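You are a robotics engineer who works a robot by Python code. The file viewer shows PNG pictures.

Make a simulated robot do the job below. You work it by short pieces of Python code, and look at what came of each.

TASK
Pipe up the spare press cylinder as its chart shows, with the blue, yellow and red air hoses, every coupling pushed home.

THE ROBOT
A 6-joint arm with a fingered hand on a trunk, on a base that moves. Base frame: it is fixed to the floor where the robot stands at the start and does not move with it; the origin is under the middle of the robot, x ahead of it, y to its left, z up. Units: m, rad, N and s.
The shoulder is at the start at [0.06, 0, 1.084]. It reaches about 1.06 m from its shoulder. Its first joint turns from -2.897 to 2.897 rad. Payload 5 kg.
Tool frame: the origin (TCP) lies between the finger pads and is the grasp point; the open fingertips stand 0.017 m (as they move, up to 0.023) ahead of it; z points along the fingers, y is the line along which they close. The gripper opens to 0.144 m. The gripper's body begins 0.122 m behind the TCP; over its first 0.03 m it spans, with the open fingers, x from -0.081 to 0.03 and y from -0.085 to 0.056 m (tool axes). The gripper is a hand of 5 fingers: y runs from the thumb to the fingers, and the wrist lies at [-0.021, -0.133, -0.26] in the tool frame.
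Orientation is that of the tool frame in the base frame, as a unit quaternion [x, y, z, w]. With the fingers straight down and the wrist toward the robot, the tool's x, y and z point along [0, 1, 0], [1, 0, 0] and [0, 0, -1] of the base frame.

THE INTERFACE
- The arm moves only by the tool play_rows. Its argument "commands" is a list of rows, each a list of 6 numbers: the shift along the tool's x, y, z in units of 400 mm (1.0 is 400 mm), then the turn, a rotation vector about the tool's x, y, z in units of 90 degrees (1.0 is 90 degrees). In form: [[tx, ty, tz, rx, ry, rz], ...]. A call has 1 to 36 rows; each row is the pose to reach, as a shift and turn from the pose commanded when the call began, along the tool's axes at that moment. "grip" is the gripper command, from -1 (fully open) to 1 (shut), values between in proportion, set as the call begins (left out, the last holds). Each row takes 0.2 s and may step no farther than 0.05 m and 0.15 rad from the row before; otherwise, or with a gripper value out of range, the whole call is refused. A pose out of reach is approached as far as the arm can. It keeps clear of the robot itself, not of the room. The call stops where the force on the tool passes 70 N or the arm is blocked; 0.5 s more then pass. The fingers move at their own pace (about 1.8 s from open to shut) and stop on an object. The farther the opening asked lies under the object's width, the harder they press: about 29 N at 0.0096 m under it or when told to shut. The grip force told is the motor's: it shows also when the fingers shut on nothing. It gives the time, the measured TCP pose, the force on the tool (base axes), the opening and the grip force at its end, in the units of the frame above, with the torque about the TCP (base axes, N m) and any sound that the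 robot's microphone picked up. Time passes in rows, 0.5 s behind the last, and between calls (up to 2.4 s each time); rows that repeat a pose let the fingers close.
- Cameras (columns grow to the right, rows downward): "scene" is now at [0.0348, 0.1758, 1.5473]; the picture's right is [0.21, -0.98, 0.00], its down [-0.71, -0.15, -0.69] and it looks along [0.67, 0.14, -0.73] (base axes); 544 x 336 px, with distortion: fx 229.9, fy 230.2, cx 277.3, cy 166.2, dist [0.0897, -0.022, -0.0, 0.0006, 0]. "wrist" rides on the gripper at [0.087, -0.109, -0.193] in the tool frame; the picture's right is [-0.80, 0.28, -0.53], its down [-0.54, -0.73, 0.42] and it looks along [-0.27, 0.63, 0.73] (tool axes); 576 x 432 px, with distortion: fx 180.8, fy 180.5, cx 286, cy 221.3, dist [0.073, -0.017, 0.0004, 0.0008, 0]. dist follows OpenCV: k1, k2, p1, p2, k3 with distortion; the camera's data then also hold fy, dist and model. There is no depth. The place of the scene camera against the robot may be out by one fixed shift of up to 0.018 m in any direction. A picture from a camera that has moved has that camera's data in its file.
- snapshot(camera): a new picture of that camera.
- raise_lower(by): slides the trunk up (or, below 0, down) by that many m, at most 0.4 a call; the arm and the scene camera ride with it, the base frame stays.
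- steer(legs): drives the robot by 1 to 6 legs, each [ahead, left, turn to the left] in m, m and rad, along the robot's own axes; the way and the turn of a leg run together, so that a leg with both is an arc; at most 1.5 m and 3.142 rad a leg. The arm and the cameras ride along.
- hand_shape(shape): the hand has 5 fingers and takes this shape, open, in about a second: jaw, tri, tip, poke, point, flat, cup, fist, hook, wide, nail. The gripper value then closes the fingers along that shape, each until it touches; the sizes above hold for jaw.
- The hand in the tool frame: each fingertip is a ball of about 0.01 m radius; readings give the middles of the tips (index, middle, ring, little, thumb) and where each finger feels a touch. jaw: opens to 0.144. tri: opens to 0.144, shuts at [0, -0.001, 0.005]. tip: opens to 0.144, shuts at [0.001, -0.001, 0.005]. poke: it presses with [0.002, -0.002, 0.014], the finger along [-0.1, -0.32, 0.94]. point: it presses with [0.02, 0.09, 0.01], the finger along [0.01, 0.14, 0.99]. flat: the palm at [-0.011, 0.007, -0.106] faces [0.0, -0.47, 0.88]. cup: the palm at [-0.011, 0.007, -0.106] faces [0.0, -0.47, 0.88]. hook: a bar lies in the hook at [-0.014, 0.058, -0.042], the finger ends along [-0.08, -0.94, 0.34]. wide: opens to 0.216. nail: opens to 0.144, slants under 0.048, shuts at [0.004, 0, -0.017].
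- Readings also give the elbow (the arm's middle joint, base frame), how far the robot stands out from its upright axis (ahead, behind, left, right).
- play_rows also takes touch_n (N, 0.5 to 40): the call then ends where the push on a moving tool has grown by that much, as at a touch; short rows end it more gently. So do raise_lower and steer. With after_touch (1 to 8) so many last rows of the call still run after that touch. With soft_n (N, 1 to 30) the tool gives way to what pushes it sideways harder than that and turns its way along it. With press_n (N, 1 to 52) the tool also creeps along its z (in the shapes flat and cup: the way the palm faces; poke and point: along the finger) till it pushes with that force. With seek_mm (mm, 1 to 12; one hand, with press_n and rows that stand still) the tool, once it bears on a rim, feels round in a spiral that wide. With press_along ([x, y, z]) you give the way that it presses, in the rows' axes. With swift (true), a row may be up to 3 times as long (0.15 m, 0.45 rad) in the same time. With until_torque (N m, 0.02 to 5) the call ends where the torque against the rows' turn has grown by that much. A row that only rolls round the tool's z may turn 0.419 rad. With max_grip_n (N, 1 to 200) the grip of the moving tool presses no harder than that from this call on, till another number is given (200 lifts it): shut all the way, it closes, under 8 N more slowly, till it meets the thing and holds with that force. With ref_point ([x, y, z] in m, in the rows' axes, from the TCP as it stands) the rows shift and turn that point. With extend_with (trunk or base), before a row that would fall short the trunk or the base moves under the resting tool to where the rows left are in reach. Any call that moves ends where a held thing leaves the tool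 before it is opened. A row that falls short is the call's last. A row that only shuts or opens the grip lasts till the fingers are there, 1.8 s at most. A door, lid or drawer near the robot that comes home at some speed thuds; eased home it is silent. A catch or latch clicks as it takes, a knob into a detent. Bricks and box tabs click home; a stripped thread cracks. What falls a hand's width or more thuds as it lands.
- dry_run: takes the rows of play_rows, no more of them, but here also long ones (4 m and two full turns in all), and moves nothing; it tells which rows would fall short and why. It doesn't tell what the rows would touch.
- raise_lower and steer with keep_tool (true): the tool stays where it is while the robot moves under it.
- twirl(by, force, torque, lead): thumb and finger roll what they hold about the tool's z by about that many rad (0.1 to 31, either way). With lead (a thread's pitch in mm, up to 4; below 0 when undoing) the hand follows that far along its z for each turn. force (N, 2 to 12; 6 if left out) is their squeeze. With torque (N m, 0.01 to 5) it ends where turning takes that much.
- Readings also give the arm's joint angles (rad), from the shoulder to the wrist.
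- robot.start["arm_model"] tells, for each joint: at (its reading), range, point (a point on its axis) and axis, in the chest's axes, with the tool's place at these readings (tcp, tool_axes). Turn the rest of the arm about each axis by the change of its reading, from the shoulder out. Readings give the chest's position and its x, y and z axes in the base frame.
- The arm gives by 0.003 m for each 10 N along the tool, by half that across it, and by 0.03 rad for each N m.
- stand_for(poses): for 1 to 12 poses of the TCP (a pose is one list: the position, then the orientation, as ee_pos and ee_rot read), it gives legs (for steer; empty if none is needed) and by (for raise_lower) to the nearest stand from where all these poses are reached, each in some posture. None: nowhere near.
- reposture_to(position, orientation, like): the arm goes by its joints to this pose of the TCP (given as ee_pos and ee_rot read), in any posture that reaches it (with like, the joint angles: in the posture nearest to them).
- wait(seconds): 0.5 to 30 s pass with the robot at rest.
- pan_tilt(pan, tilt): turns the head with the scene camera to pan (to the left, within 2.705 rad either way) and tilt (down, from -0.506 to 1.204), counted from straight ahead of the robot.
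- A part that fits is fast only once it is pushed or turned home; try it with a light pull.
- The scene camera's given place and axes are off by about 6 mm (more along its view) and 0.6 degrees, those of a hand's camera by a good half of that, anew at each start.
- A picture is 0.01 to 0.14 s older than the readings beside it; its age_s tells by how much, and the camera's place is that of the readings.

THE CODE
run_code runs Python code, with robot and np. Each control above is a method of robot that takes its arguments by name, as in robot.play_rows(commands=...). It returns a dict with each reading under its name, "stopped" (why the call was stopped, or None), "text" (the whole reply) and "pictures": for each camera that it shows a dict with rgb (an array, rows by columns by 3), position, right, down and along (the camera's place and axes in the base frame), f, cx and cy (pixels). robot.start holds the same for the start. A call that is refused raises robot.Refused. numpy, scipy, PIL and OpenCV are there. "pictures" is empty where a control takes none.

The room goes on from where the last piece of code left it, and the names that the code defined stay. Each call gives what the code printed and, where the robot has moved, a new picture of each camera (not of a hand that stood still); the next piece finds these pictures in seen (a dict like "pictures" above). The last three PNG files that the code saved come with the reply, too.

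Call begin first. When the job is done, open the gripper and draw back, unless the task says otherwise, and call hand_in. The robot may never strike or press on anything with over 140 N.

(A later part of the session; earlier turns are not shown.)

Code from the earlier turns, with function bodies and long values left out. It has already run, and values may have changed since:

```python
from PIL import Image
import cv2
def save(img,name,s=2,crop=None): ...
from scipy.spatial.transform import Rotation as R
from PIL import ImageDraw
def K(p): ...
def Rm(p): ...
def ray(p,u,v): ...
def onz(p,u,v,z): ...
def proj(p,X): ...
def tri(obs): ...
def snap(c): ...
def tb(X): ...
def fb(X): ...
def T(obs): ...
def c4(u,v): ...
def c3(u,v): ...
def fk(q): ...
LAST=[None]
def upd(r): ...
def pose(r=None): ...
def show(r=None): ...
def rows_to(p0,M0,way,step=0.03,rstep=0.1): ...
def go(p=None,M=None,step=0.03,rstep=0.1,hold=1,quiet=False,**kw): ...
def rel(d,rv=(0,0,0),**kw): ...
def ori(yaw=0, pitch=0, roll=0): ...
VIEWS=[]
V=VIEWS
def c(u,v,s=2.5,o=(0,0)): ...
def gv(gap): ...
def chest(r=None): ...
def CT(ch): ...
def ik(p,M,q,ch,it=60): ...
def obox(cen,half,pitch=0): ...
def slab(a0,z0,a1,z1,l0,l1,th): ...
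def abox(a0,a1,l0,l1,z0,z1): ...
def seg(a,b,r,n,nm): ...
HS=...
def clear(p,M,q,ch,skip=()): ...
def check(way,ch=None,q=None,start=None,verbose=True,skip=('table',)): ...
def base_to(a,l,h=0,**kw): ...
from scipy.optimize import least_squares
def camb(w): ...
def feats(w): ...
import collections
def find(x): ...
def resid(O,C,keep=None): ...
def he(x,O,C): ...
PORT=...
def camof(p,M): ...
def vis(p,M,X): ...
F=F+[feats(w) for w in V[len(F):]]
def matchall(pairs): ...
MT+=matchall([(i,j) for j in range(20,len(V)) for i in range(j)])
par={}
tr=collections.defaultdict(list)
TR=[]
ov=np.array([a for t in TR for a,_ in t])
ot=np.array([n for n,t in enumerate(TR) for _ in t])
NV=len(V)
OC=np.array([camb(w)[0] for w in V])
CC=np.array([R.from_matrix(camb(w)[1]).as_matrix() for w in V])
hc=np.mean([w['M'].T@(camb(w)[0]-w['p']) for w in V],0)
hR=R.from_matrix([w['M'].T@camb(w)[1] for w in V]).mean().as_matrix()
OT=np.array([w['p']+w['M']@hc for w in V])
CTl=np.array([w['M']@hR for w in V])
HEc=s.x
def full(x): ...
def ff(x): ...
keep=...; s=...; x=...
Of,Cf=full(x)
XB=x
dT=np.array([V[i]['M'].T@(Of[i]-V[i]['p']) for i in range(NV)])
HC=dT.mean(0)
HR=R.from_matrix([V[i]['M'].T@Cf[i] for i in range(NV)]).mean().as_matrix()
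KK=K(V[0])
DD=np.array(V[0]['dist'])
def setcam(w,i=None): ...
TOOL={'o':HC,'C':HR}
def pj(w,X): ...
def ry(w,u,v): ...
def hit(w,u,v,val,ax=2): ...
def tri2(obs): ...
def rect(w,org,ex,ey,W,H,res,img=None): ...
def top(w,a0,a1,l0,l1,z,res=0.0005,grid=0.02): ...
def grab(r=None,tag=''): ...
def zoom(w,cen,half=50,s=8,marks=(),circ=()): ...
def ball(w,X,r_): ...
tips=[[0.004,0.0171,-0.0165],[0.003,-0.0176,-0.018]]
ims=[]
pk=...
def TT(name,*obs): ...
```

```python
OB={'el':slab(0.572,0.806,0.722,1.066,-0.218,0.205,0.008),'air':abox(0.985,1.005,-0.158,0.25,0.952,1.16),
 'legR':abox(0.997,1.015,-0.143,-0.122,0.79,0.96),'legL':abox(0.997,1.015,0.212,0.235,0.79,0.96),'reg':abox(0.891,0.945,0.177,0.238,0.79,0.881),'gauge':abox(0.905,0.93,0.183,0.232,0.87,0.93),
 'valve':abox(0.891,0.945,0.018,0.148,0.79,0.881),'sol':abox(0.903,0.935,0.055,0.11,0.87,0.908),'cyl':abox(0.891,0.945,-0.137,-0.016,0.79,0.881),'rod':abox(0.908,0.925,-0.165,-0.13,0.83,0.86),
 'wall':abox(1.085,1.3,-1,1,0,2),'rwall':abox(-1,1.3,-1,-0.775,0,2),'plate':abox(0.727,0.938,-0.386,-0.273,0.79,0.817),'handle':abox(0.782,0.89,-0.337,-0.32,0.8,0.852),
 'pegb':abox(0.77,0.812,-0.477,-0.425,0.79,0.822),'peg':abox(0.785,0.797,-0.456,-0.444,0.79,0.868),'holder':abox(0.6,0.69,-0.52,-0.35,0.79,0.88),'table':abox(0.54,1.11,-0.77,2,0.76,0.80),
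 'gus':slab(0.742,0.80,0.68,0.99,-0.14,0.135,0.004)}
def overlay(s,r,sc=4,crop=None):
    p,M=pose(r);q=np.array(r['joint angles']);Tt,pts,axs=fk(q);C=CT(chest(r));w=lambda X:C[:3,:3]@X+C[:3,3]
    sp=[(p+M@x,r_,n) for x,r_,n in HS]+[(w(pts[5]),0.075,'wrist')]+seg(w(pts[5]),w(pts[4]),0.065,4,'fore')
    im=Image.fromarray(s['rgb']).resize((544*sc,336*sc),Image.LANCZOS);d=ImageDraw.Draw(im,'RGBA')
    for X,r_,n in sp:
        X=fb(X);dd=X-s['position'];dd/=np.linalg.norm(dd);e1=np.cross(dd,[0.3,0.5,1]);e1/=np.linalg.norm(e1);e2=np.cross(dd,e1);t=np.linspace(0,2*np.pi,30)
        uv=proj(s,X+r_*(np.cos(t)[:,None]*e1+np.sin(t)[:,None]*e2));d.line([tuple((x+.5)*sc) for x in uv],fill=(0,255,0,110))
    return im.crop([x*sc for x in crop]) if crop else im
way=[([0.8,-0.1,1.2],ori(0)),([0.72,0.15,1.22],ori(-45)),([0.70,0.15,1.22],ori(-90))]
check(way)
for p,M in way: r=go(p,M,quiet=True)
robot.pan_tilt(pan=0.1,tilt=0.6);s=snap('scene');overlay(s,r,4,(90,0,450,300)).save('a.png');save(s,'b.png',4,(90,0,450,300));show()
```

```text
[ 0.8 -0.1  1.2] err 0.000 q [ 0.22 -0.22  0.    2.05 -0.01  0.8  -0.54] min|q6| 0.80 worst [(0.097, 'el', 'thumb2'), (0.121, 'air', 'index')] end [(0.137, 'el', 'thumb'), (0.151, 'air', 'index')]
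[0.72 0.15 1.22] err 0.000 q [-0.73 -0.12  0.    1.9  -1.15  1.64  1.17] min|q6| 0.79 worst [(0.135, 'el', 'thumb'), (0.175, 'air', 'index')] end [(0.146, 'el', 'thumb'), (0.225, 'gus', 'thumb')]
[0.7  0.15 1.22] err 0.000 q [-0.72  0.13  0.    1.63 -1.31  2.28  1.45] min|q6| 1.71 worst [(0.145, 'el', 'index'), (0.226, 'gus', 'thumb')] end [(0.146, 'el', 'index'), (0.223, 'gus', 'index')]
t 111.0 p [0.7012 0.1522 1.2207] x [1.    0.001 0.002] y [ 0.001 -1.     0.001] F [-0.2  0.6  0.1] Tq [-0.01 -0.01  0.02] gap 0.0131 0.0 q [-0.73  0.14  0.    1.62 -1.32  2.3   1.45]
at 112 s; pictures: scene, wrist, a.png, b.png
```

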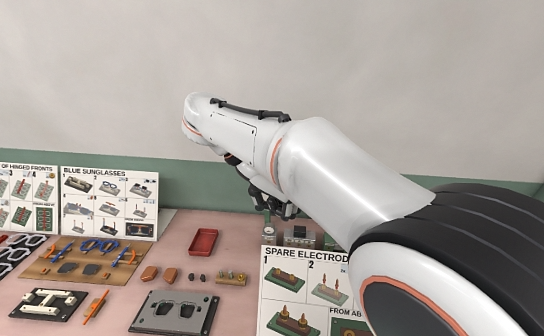

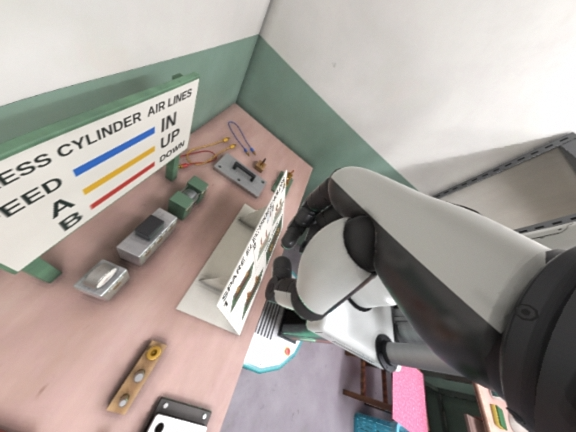

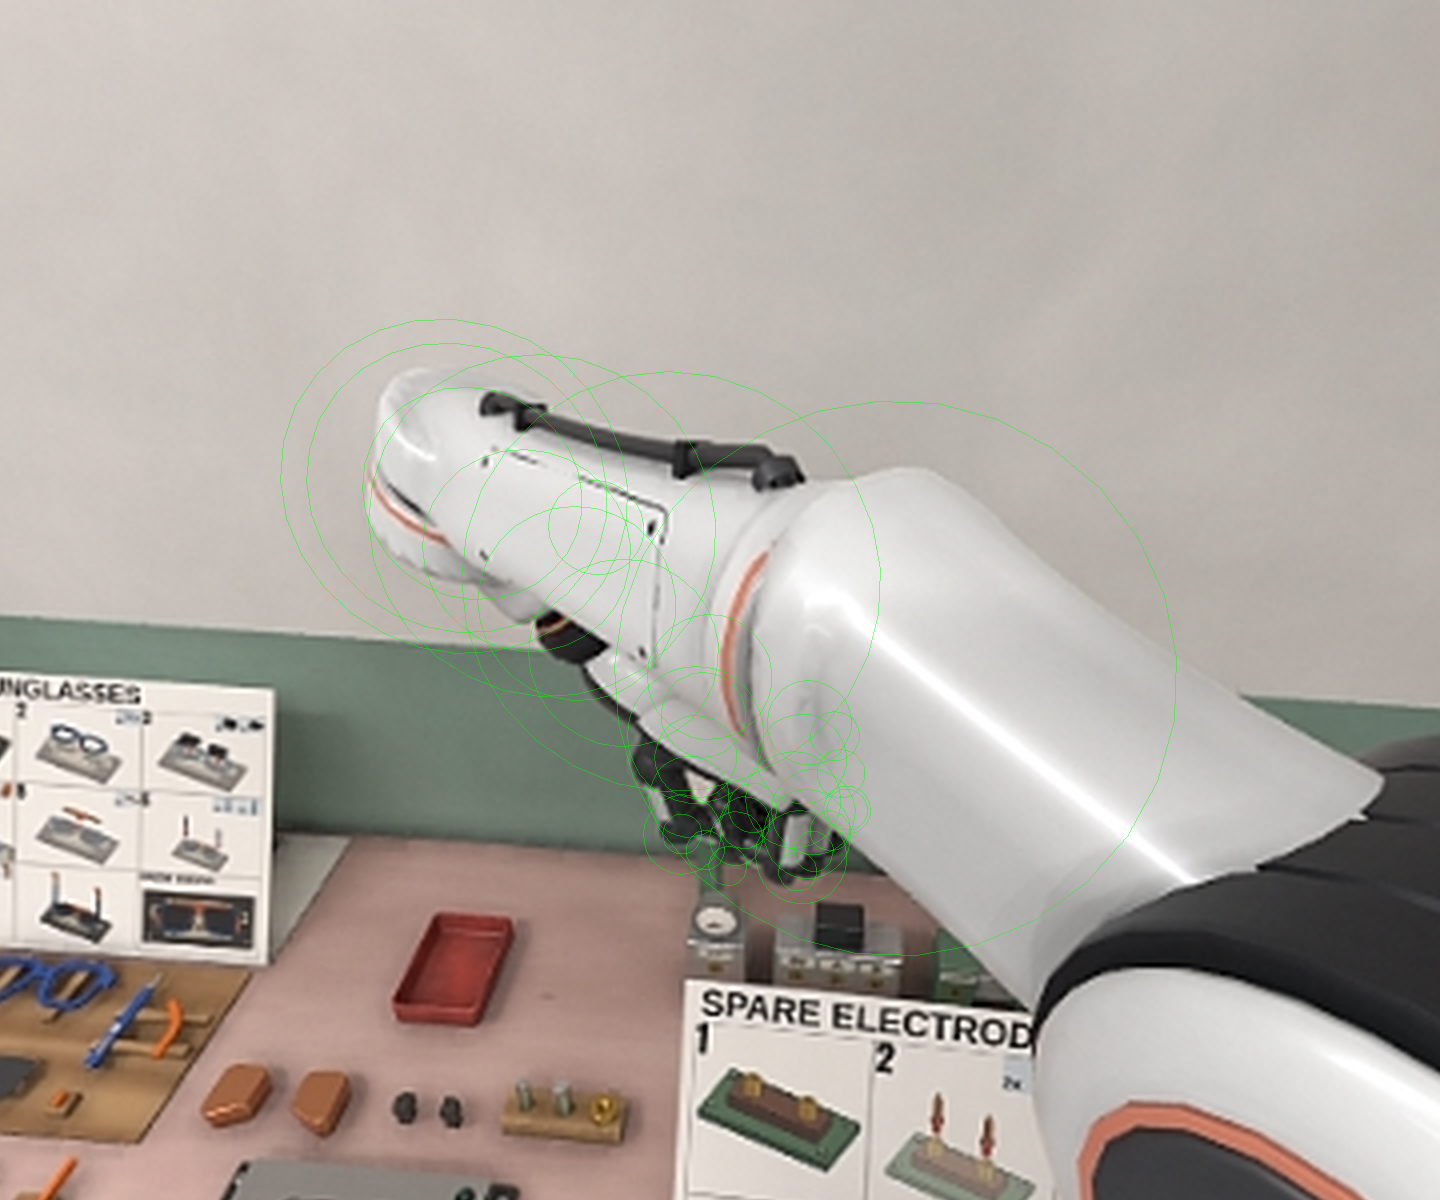

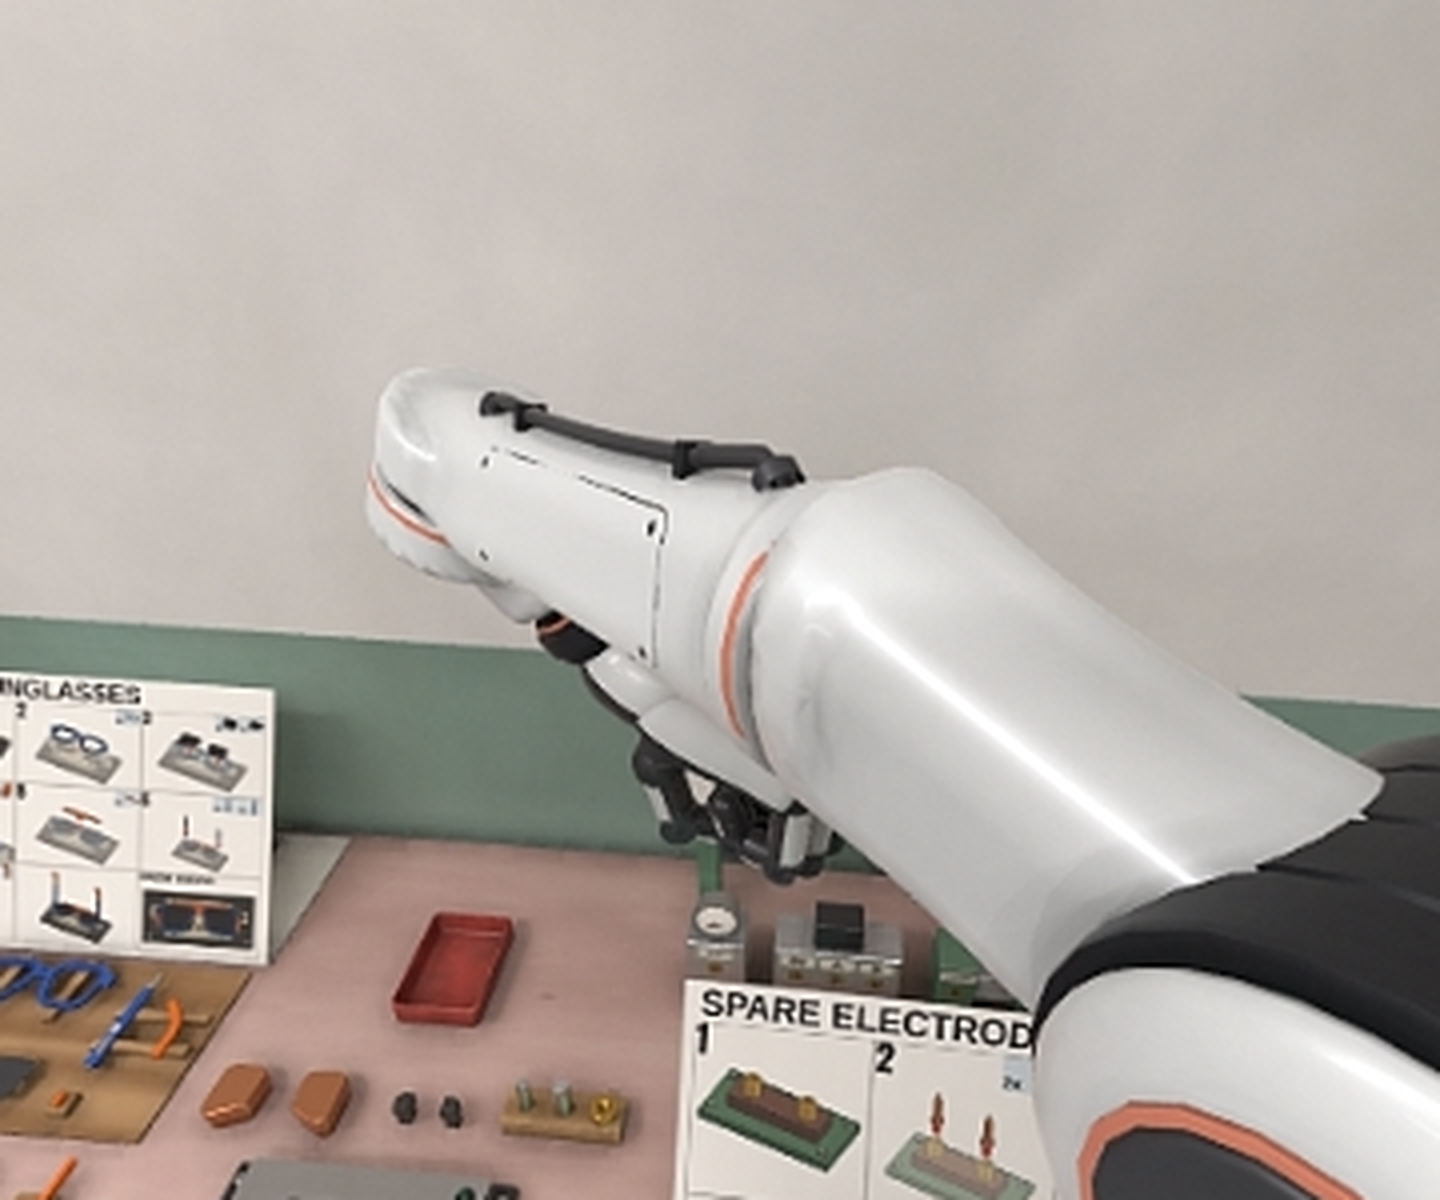

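```python
way=[([0.74,0.1,1.25],ori(0)),([0.72,0.15,1.32],ori(80,-25))]
_,res=check(way)
for p,M in way: r=go(p,M,quiet=True)
robot.pan_tilt(pan=0.0,tilt=0.5);s=snap('scene');show()
def rect_scene(s,org,ex,ey,W,H,res):
    gx,gy=np.meshgrid(np.arange(W),np.arange(H));X=np.array(org)+gx[...,None]*res*np.array(ex)+gy[...,None]*res*np.array(ey)
    uv=proj(s,fb(X.reshape(-1,3))).reshape(H,W,2).astype(np.float32);return cv2.remap(s['rgb'],uv[...,0],uv[...,1],cv2.INTER_CUBIC)
def profile(s,r):
    p,M=pose(r);im=Image.fromarray(rect_scene(s,p+M@[0,0.1,-0.22],-M[:,1],M[:,2],960,1000,0.00025));d=ImageDraw.Draw(im,'RGBA')
    for y in np.arange(-0.14,0.1,0.02): x=(0.1-y)/0.00025;d.line([(x,0),(x,1000)],fill=(0,255,255,70));d.text((x+2,2),'%.2f'%y,fill='red')
    for z in np.arange(-0.2,0.03,0.02): x=(z+0.22)/0.00025;d.line([(0,x),(1000,x)],fill=(0,255,255,70));d.text((2,x),'%.2f'%z,fill='red')
    for t in r['fingertips']: x,y=(0.1-t[1])/0.00025,(t[2]+0.22)/0.00025;d.ellipse([x-40,y-40,x+40,y+40],outline='lime')
    return np.array(im)
p1=profile(s,r);print(M.T@(tb(s['position'])-p))
r=upd(robot.hand_shape(shape='tip'));r=upd(robot.play_rows(commands=[[0]*6]*3,grip=gv(0.013)));s=snap('scene');p2=profile(s,r)
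save(np.hstack([p1,p2]),'a.png',0.85)
```

```text
[0.74 0.1  1.25] err 0.000 q [-0.39 -0.36  0.    2.05 -0.57  1.02  0.24] min|q6| 1.02 worst [(0.148, 'el', 'index'), (0.226, 'gus', 'index')] end [(0.175, 'el', 'thumb'), (0.229, 'air', 'index')]
[0.72 0.15 1.32] err 0.000 q [-0.25 -0.4   0.    1.94  0.18  1.17 -1.76] min|q6| 0.90 worst [(0.179, 'el', 'thumb'), (0.233, 'air', 'index')] end [(0.245, 'el', 'index'), (0.298, 'air', 'index')]
t 119.3 p [0.7186 0.1506 1.3186] x [-0.89   0.157 -0.428] y [ 0.174  0.985 -0.   ] F [-1.4 -0.4 -0.3] Tq [-0.01 -0.02  0.  ] gap 0.0131 0.0 q [-0.27 -0.39  0.    1.94  0.18  1.16 -1.74]  
[ 0.2219 -0.1142 -0.4896]
at 124 s; pictures: scene, wrist, a.png
```

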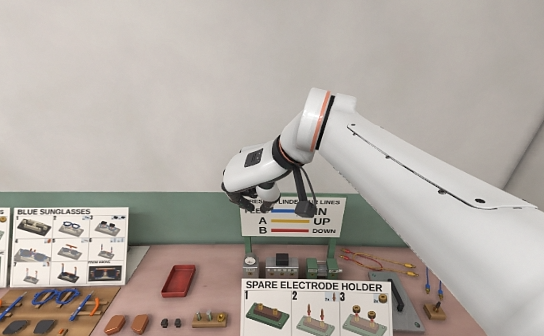

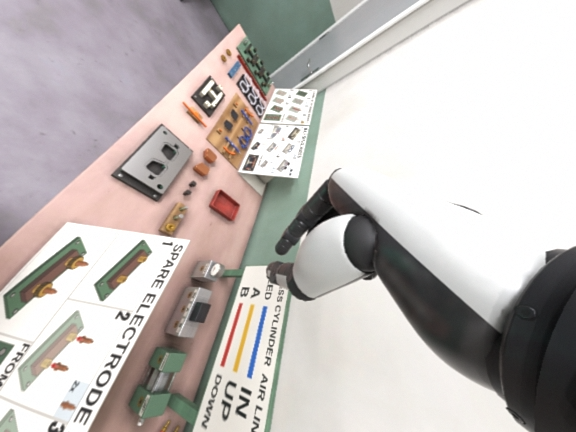

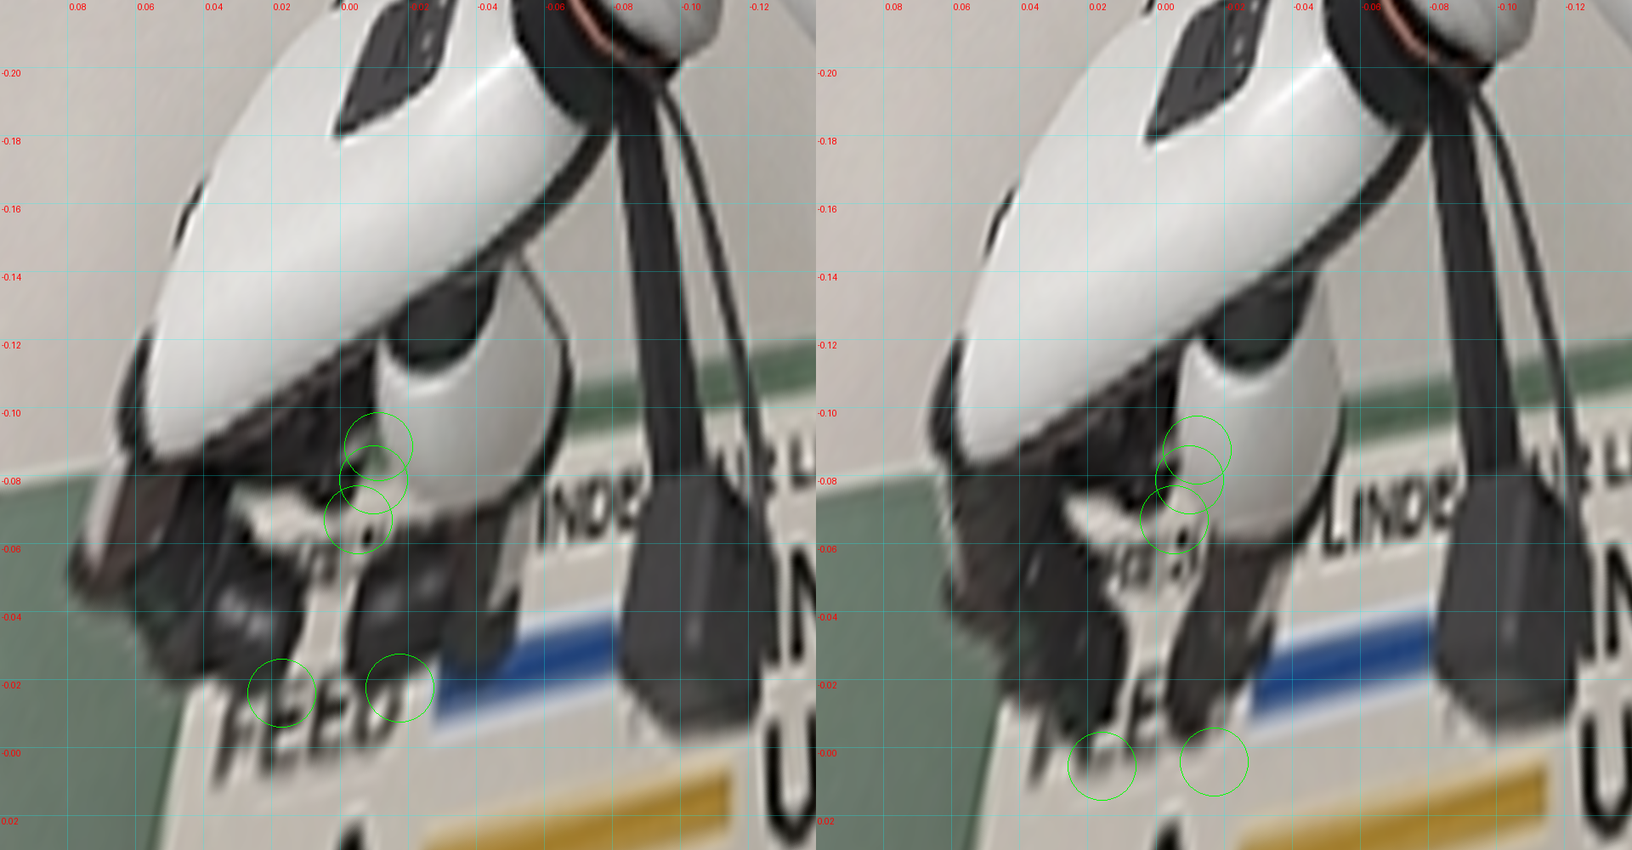

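```python
way=[([0.64,0.17,1.33],ori(90,40))]
_,res=check(way)
for p,M in way: r=go(p,M,quiet=True)
robot.pan_tilt(pan=0.0,tilt=0.6);s=snap('scene');show();p,M=pose()
p2=profile(s,r);print(M.T@(tb(s['position'])-p))
r=upd(robot.hand_shape(shape='nail'));r=upd(robot.play_rows(commands=[[0]*6]*3,grip=gv(0.013)));s=snap('scene');p1=profile(s,r)
save(np.hstack([p1,p2]),'a.png',0.85)
```

```text
[0.64 0.17 1.33] err 0.000 q [-0.15  0.2   0.    1.46 -0.19  2.52 -2.05] min|q6| 1.28 worst [(0.186, 'wall', 'wrist'), (0.261, 'el', 'curl')] end [(0.186, 'wall', 'wrist'), (0.261, 'el', 'curl')]
t 127.9 p [0.6397 0.1701 1.3313] x [-0.767  0.003  0.642] y [ 0.001  1.    -0.003] F [-0.7  0.1 -0.2] Tq [-0.02 -0.02  0.01] gap 0.0146 0.0 q [-0.16  0.21  0.    1.44 -0.19  2.52 -2.04]  
[ 0.4738 -0.0634 -0.0301]
at 133 s; pictures: scene, wrist, a.png
```

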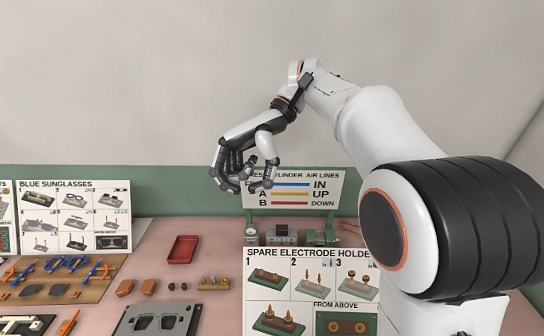

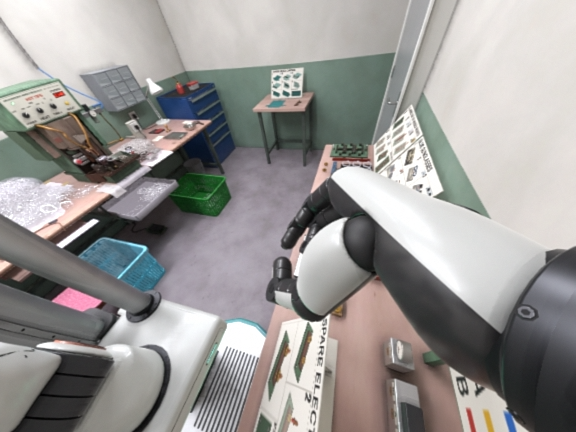

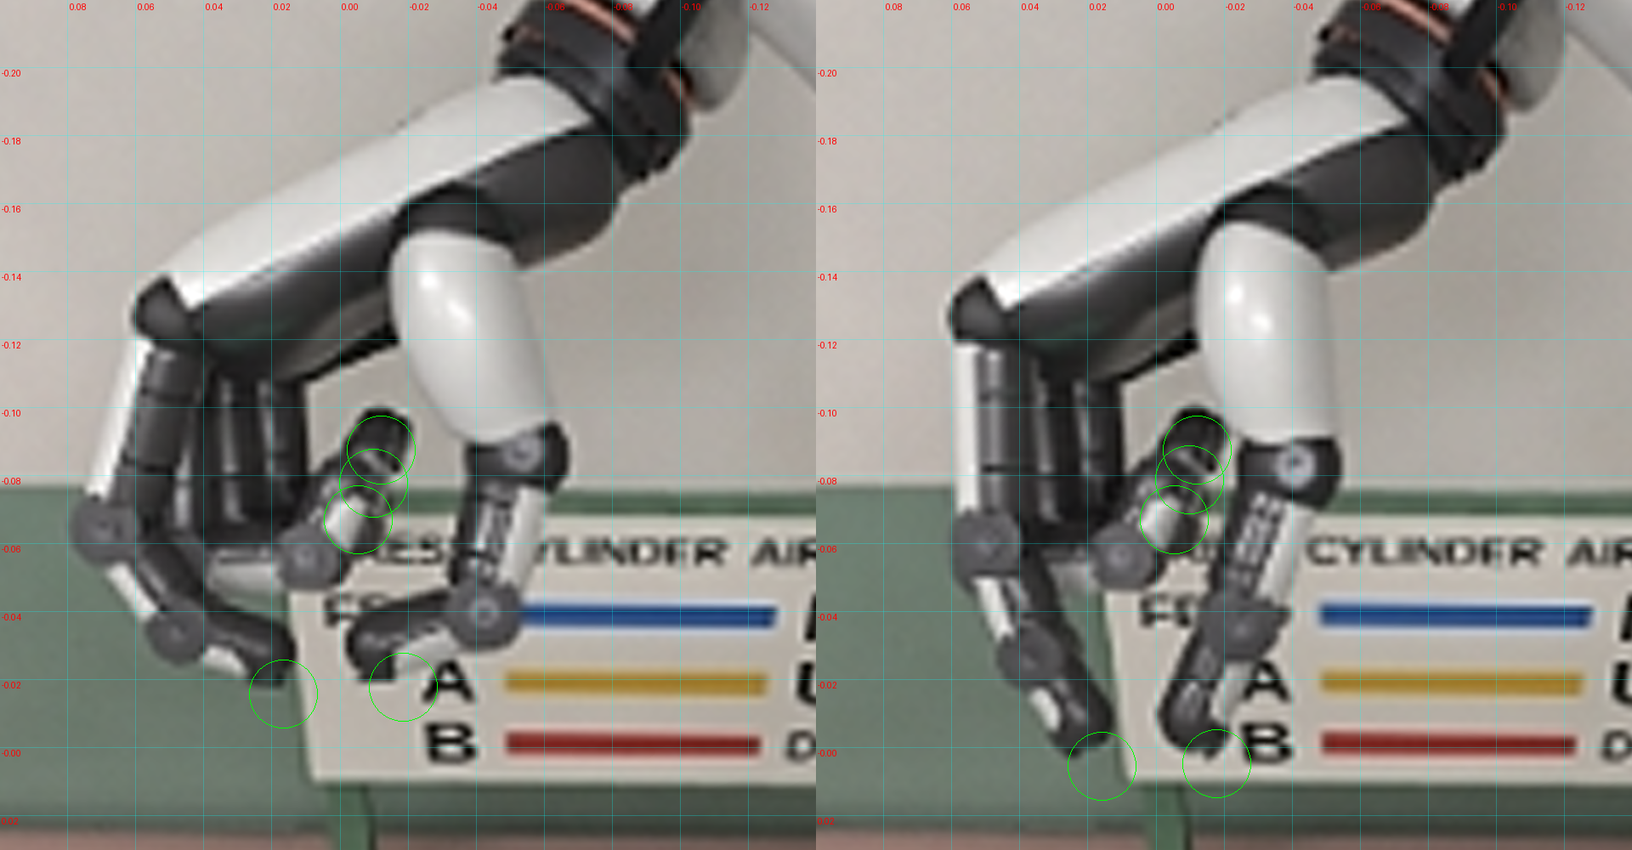

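```python
HS=seg([0,0.02,0.005],[0.003,0.035,-0.012],0.01,3,'index')+seg([0.003,0.035,-0.012],[0.008,0.05,-0.047],0.011,3,'index')+seg([0.008,0.05,-0.047],[0.015,0.046,-0.113],0.013,5,'index1')\
 +seg([0,-0.021,0.004],[0,-0.036,-0.022],0.011,3,'thumb')+seg([0,-0.036,-0.022],[0,-0.046,-0.07],0.014,4,'thumb')+seg([0.005,-0.042,-0.095],[0.005,-0.035,-0.135],0.024,3,'thenar')\
 +seg([-0.012,0.035,-0.047],[-0.012,0.0,-0.05],0.012,3,'curl')+seg([-0.036,0.025,-0.05],[-0.036,0.0,-0.06],0.012,2,'curl')+seg([-0.057,0.015,-0.06],[-0.063,0.025,-0.1],0.013,3,'curl')\
 +seg([0.01,0.035,-0.12],[-0.06,0.025,-0.118],0.022,4,'knuck')+seg([0.0,-0.01,-0.143],[-0.056,-0.01,-0.143],0.026,3,'palm')+seg([-0.003,-0.05,-0.16],[-0.048,-0.05,-0.16],0.028,2,'palm')\
 +seg([-0.021,-0.075,-0.183],[-0.021,-0.133,-0.26],0.038,5,'flange')+[(np.array([0.086,-0.115,-0.2]),0.023,'cam')]
def clear(p,M,q,ch,skip=()):
    Tt,pts,axs=fk(q);C=CT(ch);w=lambda X:C[:3,:3]@X+C[:3,3]
    sp=[(p+M@x,r_,n) for x,r_,n in HS]+[(w(pts[5]),0.062,'wrist')]+seg(w(pts[5]),w(pts[4]),0.055,8,'fore')+seg(w(pts[1]),w(pts[3]),0.1,5,'upper')
    X=np.array([s[0] for s in sp]);rr=np.array([s[1] for s in sp]);out=[]
    for k,(cen,half,Rb) in OB.items():
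        if k in skip: continue
        d=np.abs((X-cen)@Rb)-half;dist=np.linalg.norm(np.maximum(d,0),axis=1)+np.minimum(d.max(1),0)-rr
        i=dist.argmin();out.append((round(float(dist[i]),3),k,sp[i][2]))
    return sorted(out)
def run(way,minc=0.012,**kw):
    _,res=check(way,verbose=False)
    if max(r_[0] for r_ in res)>0.002 or min(r_[1] for r_ in res)<minc:
        print('NOT RUN');check(way);raise RuntimeError('plan')
    for p,M in way:
        r=go(p,M,quiet=True,**kw)
        if r['stopped']: raise RuntimeError('stopped')
    show();return r
r=upd(robot.hand_shape(shape='tip'))
run([([0.76,0.05,1.25],ori(45)),([0.8,-0.15,1.2],ori(30))],grip=gv(0.024))
base_to(0.27,-0.28)
run([([0.87,-0.52,1.1],ori(45))]);i0=grab()
run([([0.87,-0.52,0.92],ori(62,5))],hold=2);i1=grab()
robot.pan_tilt(pan=-0.45,tilt=0.85)
save(np.hstack([top(V[i],0.8,0.95,-0.58,-0.43,0.8065,0.0002,0.01) for i in (i0,i1)]),'a.png',1)
```

```text
t 139.6 p [ 0.8    -0.1517  1.2001] x [-0.499  0.867 -0.   ] y [ 0.867  0.499 -0.002] F [ 0.1  0.4 -0.1] Tq [ 0.02 -0.01 -0.01] gap 0.024 0.1 q [ 0.45 -0.04  0.    1.87  0.3   1.18 -1.56]  
base [ 0.2646 -0.2826  1.1733 -0.0079]
t 141.7 p [ 0.8165 -0.392   1.2009] x [-0.486  0.874  0.002] y [ 0.874  0.486 -0.   ] F [0.6 0.2 0.8] Tq [0.04 0.01 0.  ] gap 0.024 0.2 q [ 0.45 -0.05  0.    1.88  0.3   1.18 -1.55]  
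t 144.2 p [ 0.8695 -0.5208  1.1003] x [-0.705  0.709  0.   ] y [0.709 0.705 0.004] F [ 0.1 -0.1  0.1] Tq [-0.04  0.02 -0.01] gap 0.024 0.0 q [ 0.63  0.42  0.    1.53  0.31  1.39 -2.09]  
t 146.3 p [ 0.8713 -0.5197  0.9201] x [-0.88   0.468  0.085] y [ 0.469  0.883 -0.004] F [-0.4 -0.   0.4] Tq [-0.03  0.01  0.02] gap 0.024 0.1 q [ 0.61  0.81  0.    1.39  0.26  1.44 -2.41]
at 148 s; pictures: scene, wrist, a.png
```

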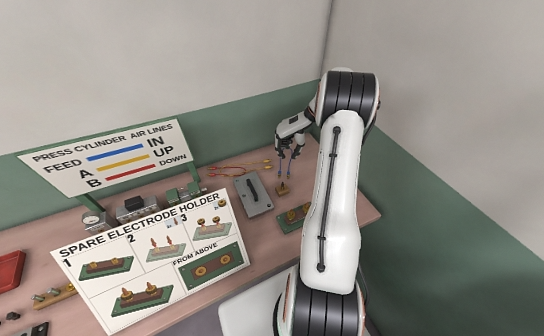

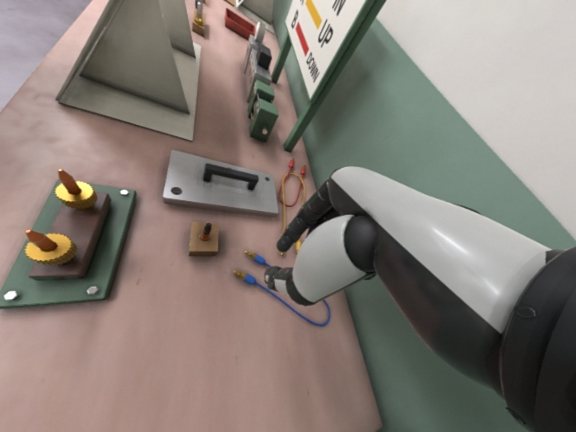

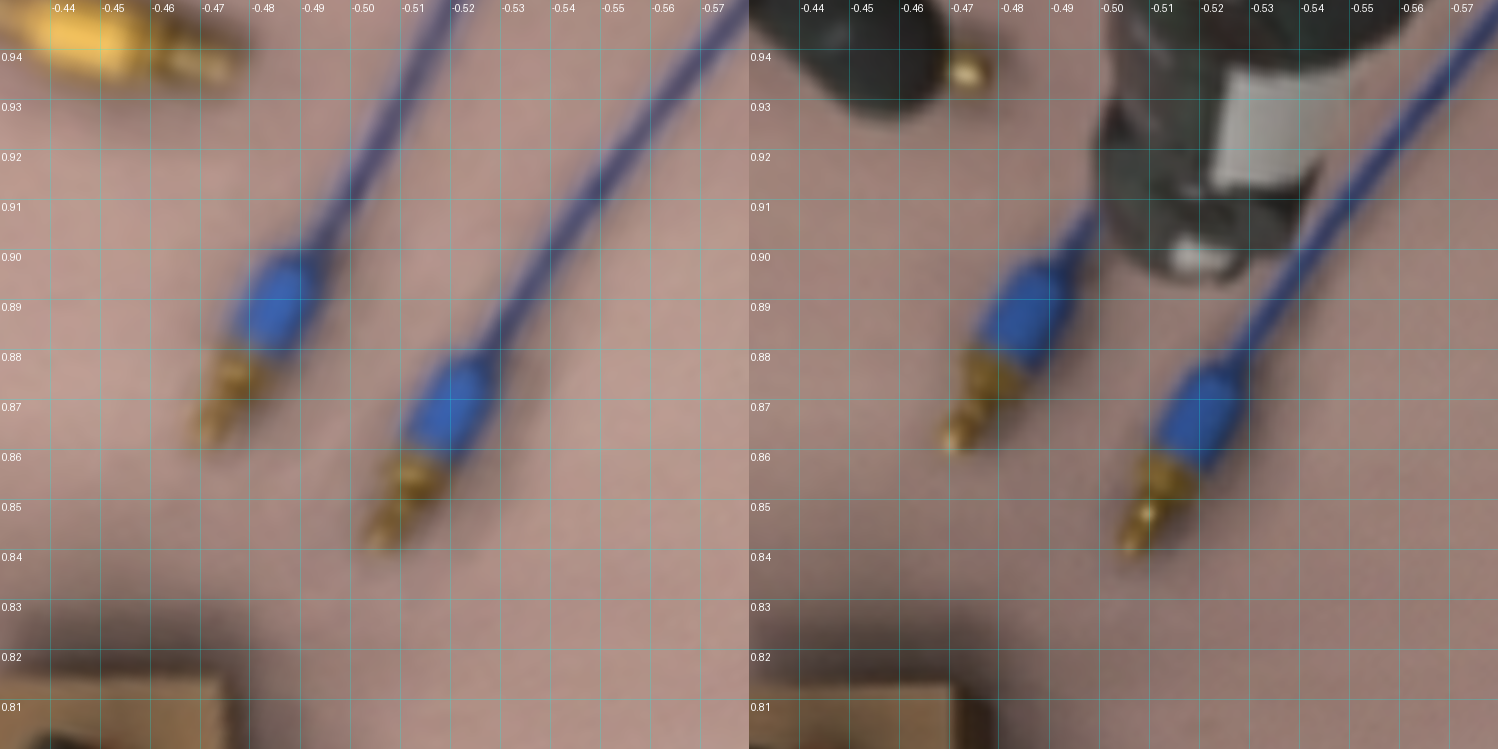

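```python
def tcp_for(X,M,off=(0.0005,-0.0005,0.005)): return np.array(X)-M@np.array(off)
M=ori(62.4,5,-3)
pg=tcp_for([0.868,-0.5205,0.81],M)
go(pg+[0,0,0.025],M,hold=2);i=grab()
r=go(pg+[0,0,-0.006],M,step=0.002,hold=0,touch_n=2.5);j=grab()
print(r['text'])
save(np.hstack([zoom(V[i],(275,262),35,10),zoom(V[j],(275,262),35,10)]),'a.png',1)
```

```text
t 148.7 p [ 0.8681 -0.5203  0.8394] x [-0.887  0.453  0.091] y [0.458 0.887 0.056] F [ 1.1  0.2 -1. ] Tq [ 0.01 -0.01 -0.04] gap 0.024 0.0 q [ 0.63  0.97  0.    1.35  0.35  1.38 -2.52]  
t 151.8 p [ 0.8685 -0.5198  0.8191] x [-0.886  0.455  0.091] y [0.46  0.886 0.054] F [ 0.1  0.2 -0.4] Tq [0.02 0.05 0.  ] gap 0.024 0.1 q [ 0.63  1.01  0.    1.34  0.37  1.36 -2.53] STOP stopped in row 13: the force on the tool changed by as much as was asked; the commanded pose now lies on the row's line, as far along as the tool got
   > touch: [-, -, -, -, [0.0022, -0.0268, 0.0176]]
time: 151.8
ee_pos: [0.9858, 0.2294, 0.8191]
ee_rot: [-0.145, 0.988, 0.02, -0.049]
wrist_force: [-0.1, 0.2, -0.4]
ft_torque: [-0.02, 0.05, 0.0]
finger_gap: 0.024
finger_force: 0.1
shape: tip
fingertips: [[-0.0002, 0.0223, 0.0052], [-0.0124, -0.0052, -0.0657], [-0.0351, -0.0105, -0.0783], [-0.0512, -0.0117, -0.0882], [0.0008, -0.0229, 0.0039]]
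touch: [-, -, -, -, [0.0022, -0.0268, 0.0176]]
joint angles: [0.632, 1.009, 0.0, 1.337, 0.368, 1.356, -2.532]
elbow: [0.7493, 0.0616, 1.327]
joints allow a turn about the tool's z of: [1.396, -0.524]
trunk travel left (down, up): [-0.582, 0.008]
robot x, y, heading: [0.3867, -0.0195, 0.76]
stands out: [0.705, 0.319, 0.319, 0.447]
chest position: [0.3923, -0.0203, 1.1734]
chest axes: [[0.7245, 0.6893, -0.0013], [-0.6893, 0.7245, 0.0007], [0.0014, 0.0004, 1.0]]
head pan, tilt: [-0.449, 0.85]
stopped in row 13: the force on the tool changed by as much as was asked; the commanded pose now lies on the row's line, as far along as the tool got
at 152 s; pictures: scene, wrist, a.png
```

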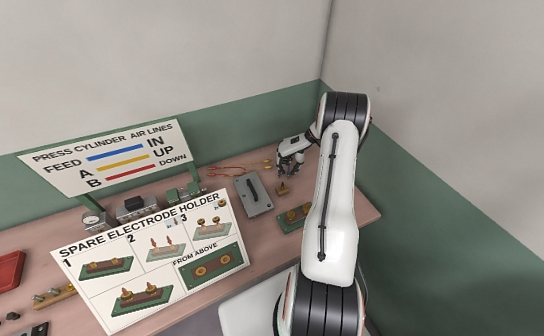

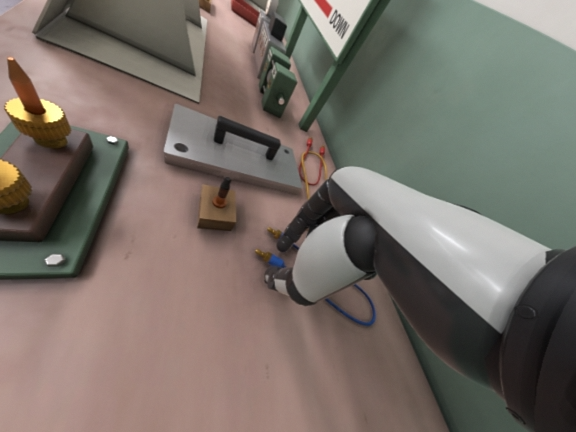

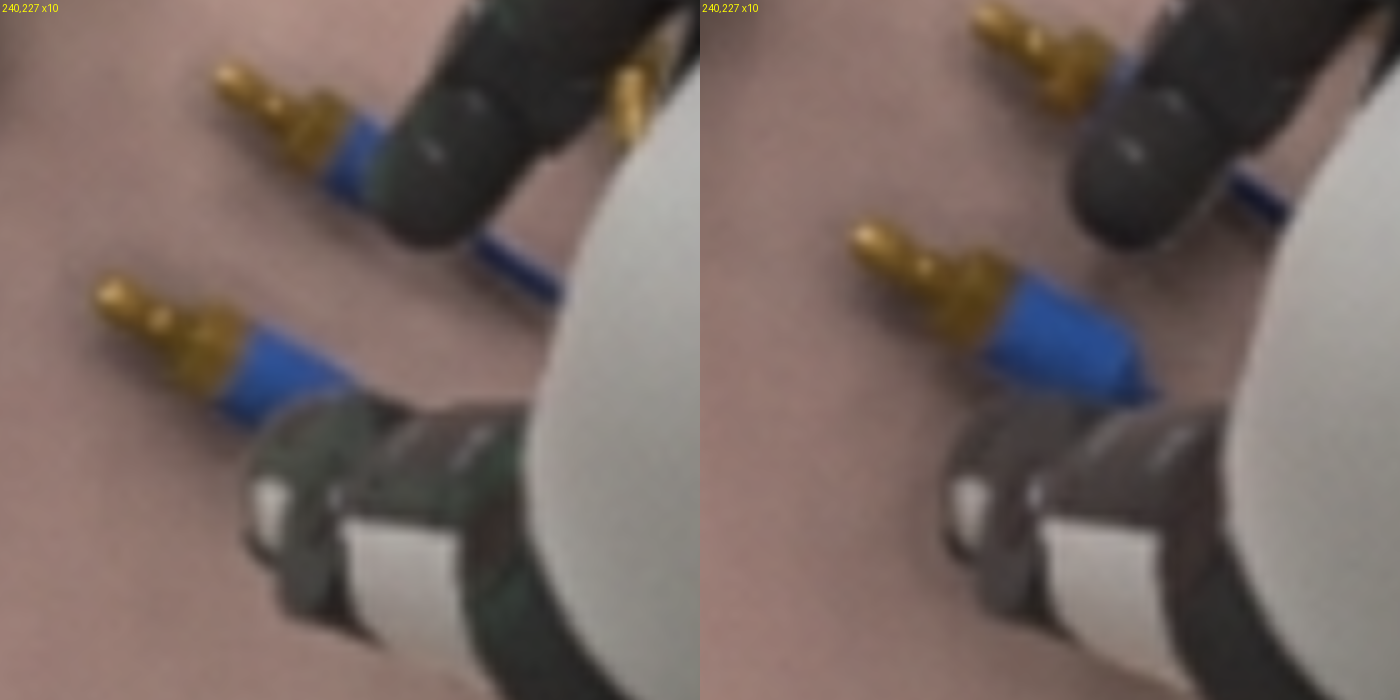

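```python
Z=[[0]*6]
go(pose()[0],ori(62.4,5,-1),hold=0)
r=upd(robot.play_rows(commands=Z*4,press_n=3));show()
r=upd(robot.play_rows(commands=Z*8,press_n=3,grip=1,max_grip_n=6));show();i=grab();print(r['fingertips'])
r=rel([0,0,0.012],step=0.003);j=grab();print(r['fingertips'])
save(np.hstack([zoom(V[i],(275,262),35,10),zoom(V[j],(275,262),35,10)]),'a.png',1)
```

```text
t 152.5 p [ 0.8686 -0.5199  0.8195] x [-0.882  0.464  0.083] y [0.466 0.884 0.016] F [ 1.1  0.7 -1. ] Tq [-0.    0.03  0.03] gap 0.024 0.0 q [ 0.62  0.99  0.    1.36  0.37  1.31 -2.5 ]  
t 153.5 p [ 0.87  -0.519  0.817] x [-0.882  0.464  0.081] y [0.466 0.884 0.016] F [-1.4  1.   3.9] Tq [-0.07  0.08  0.01] gap 0.0241 0.0 q [ 0.62  0.99  0.    1.36  0.37  1.31 -2.49]  
   > touch: [-, -, -, -, [0.0012, -0.0269, 0.017]]
t 156.2 p [ 0.8699 -0.5186  0.8172] x [-0.882  0.464  0.083] y [0.466 0.884 0.014] F [0.4 0.6 3.1] Tq [ 0.03 -0.01 -0.01] gap 0.0049 5.4 q [ 0.62  0.99  0.    1.36  0.37  1.31 -2.49]  
   > touch: [[0.0014, 0.0073, 0.0093], -, -, -, [-0.0006, -0.0066, 0.0085]]
[[0.0006, 0.013, 0.0055], [-0.0115, -0.0029, -0.0829], [-0.0354, -0.0066, -0.0928], [-0.0527, -0.0074, -0.0994], [0.0002, -0.0145, 0.0037]]
t 157.4 p [ 0.8684 -0.5177  0.8289] x [-0.881  0.466  0.083] y [0.468 0.884 0.014] F [-0.4  1.1  0.2] Tq [ 0.01 -0.01 -0.01] gap 0.0048 6.0 q [ 0.62  0.97  0.    1.37  0.36  1.32 -2.49]  
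   > touch: [[0.0014, 0.0056, 0.0089], -, -, -, [-0.0001, -0.0065, 0.0081]]
[[0.0006, 0.013, 0.0055], [-0.0115, -0.0029, -0.0829], [-0.0354, -0.0066, -0.0928], [-0.0527, -0.0074, -0.0994], [0.0002, -0.0145, 0.0037]]
at 157 s; pictures: scene, wrist, a.png
```

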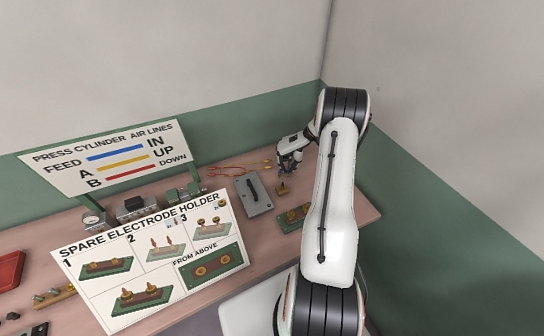

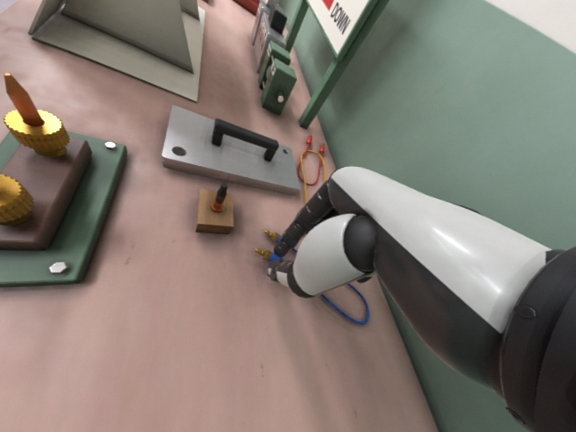

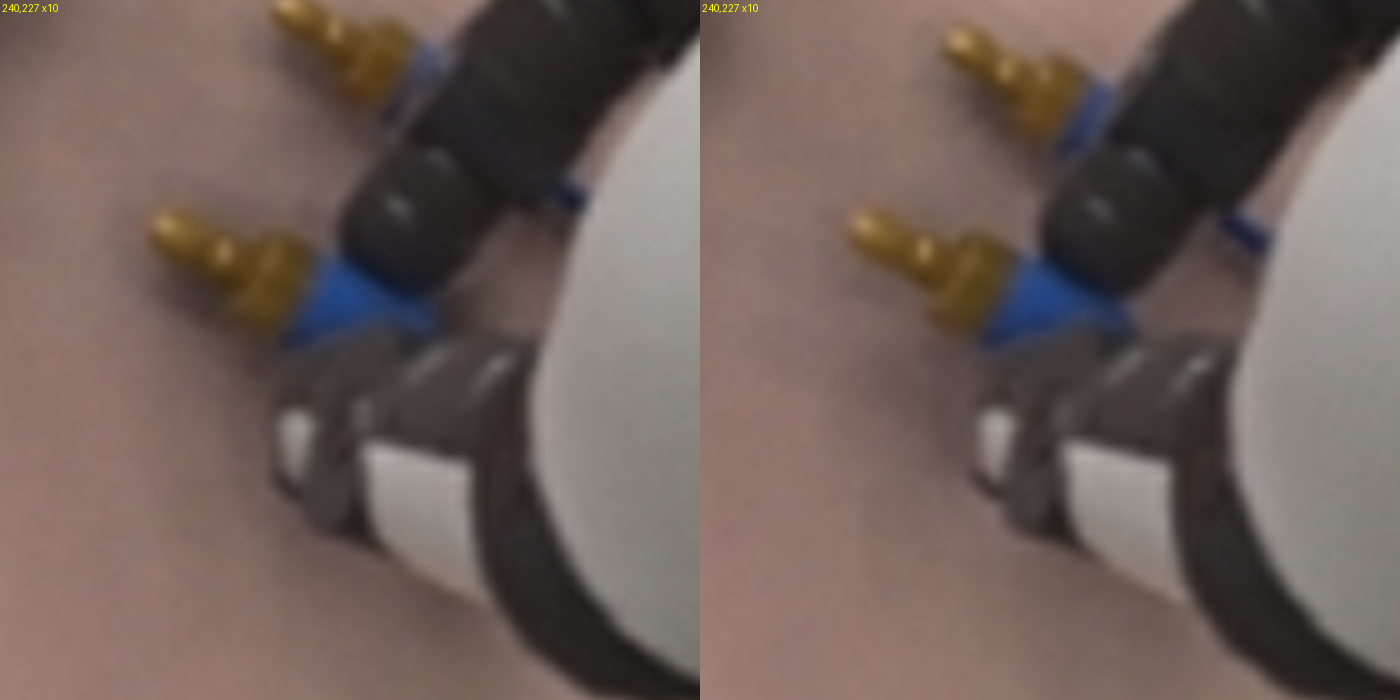

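```python
rel([0,0,-0.006],step=0.003)
ims=[]
for g in (12,20,28):
    r=upd(robot.play_rows(commands=Z*10,grip=1,max_grip_n=g));show();i=grab();ims.append(zoom(V[i],(272,258),25,10))
r=upd(robot.wait(seconds=10));show();i=grab();ims.append(zoom(V[i],(272,258),25,10))
save(np.vstack([np.hstack(ims[:2]),np.hstack(ims[2:])]),'a.png',1)
```

```text
t 158.1 p [ 0.8686 -0.5181  0.8223] x [-0.881  0.465  0.085] y [0.468 0.883 0.016] F [ 0.4  0.7 -0.5] Tq [-0.01 -0.   -0.02] gap 0.0048 6.3 q [ 0.62  0.98  0.    1.36  0.36  1.31 -2.49]  
   > touch: [[0.0015, 0.0061, 0.0091], -, -, -, [-0.0003, -0.0066, 0.0086]]
t 160.2 p [ 0.8685 -0.518   0.8223] x [-0.881  0.465  0.085] y [0.468 0.883 0.016] F [ 0.2 -0.2 -0.3] Tq [ 0.   -0.01 -0.01] gap 0.0045 5.2 q [ 0.62  0.98  0.    1.36  0.36  1.31 -2.49]  
   > touch: [[0.0007, 0.006, 0.0103], -, -, -, [0.0001, -0.0058, 0.008]]
t 162.3 p [ 0.8685 -0.518   0.8223] x [-0.881  0.466  0.083] y [0.468 0.883 0.016] F [-0.1  0.4  0. ] Tq [-0.01 -0.01 -0.01] gap 0.0045 5.7 q [ 0.62  0.98  0.    1.36  0.36  1.31 -2.49]  
   > touch: [[0.0017, 0.0057, 0.01], -, -, -, [-0.0004, -0.0067, 0.0094]]
t 164.4 p [ 0.8685 -0.518   0.8223] x [-0.881  0.466  0.083] y [0.468 0.883 0.016] F [ 0.1  0.4 -1.1] Tq [-0.02  0.01 -0.02] gap 0.0045 4.9 q [ 0.62  0.98  0.    1.36  0.36  1.31 -2.49]  
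   > touch: [[0.0007, 0.0063, 0.01], -, -, -, [-0.0005, -0.0058, 0.0099]]
t 174.4 p [ 0.8685 -0.518   0.8223] x [-0.881  0.466  0.083] y [0.468 0.883 0.016] F [ 0.8 -0.5 -0.5] Tq [-0.01  0.01  0.02] gap 0.0052 4.9 q [ 0.62  0.98  0.    1.36  0.36  1.31 -2.49]  
   > touch: [[0.0003, 0.0048, 0.0086], -, -, -, [0.0013, -0.0073, 0.0094]]
at 174 s; pictures: scene, wrist, a.png
```

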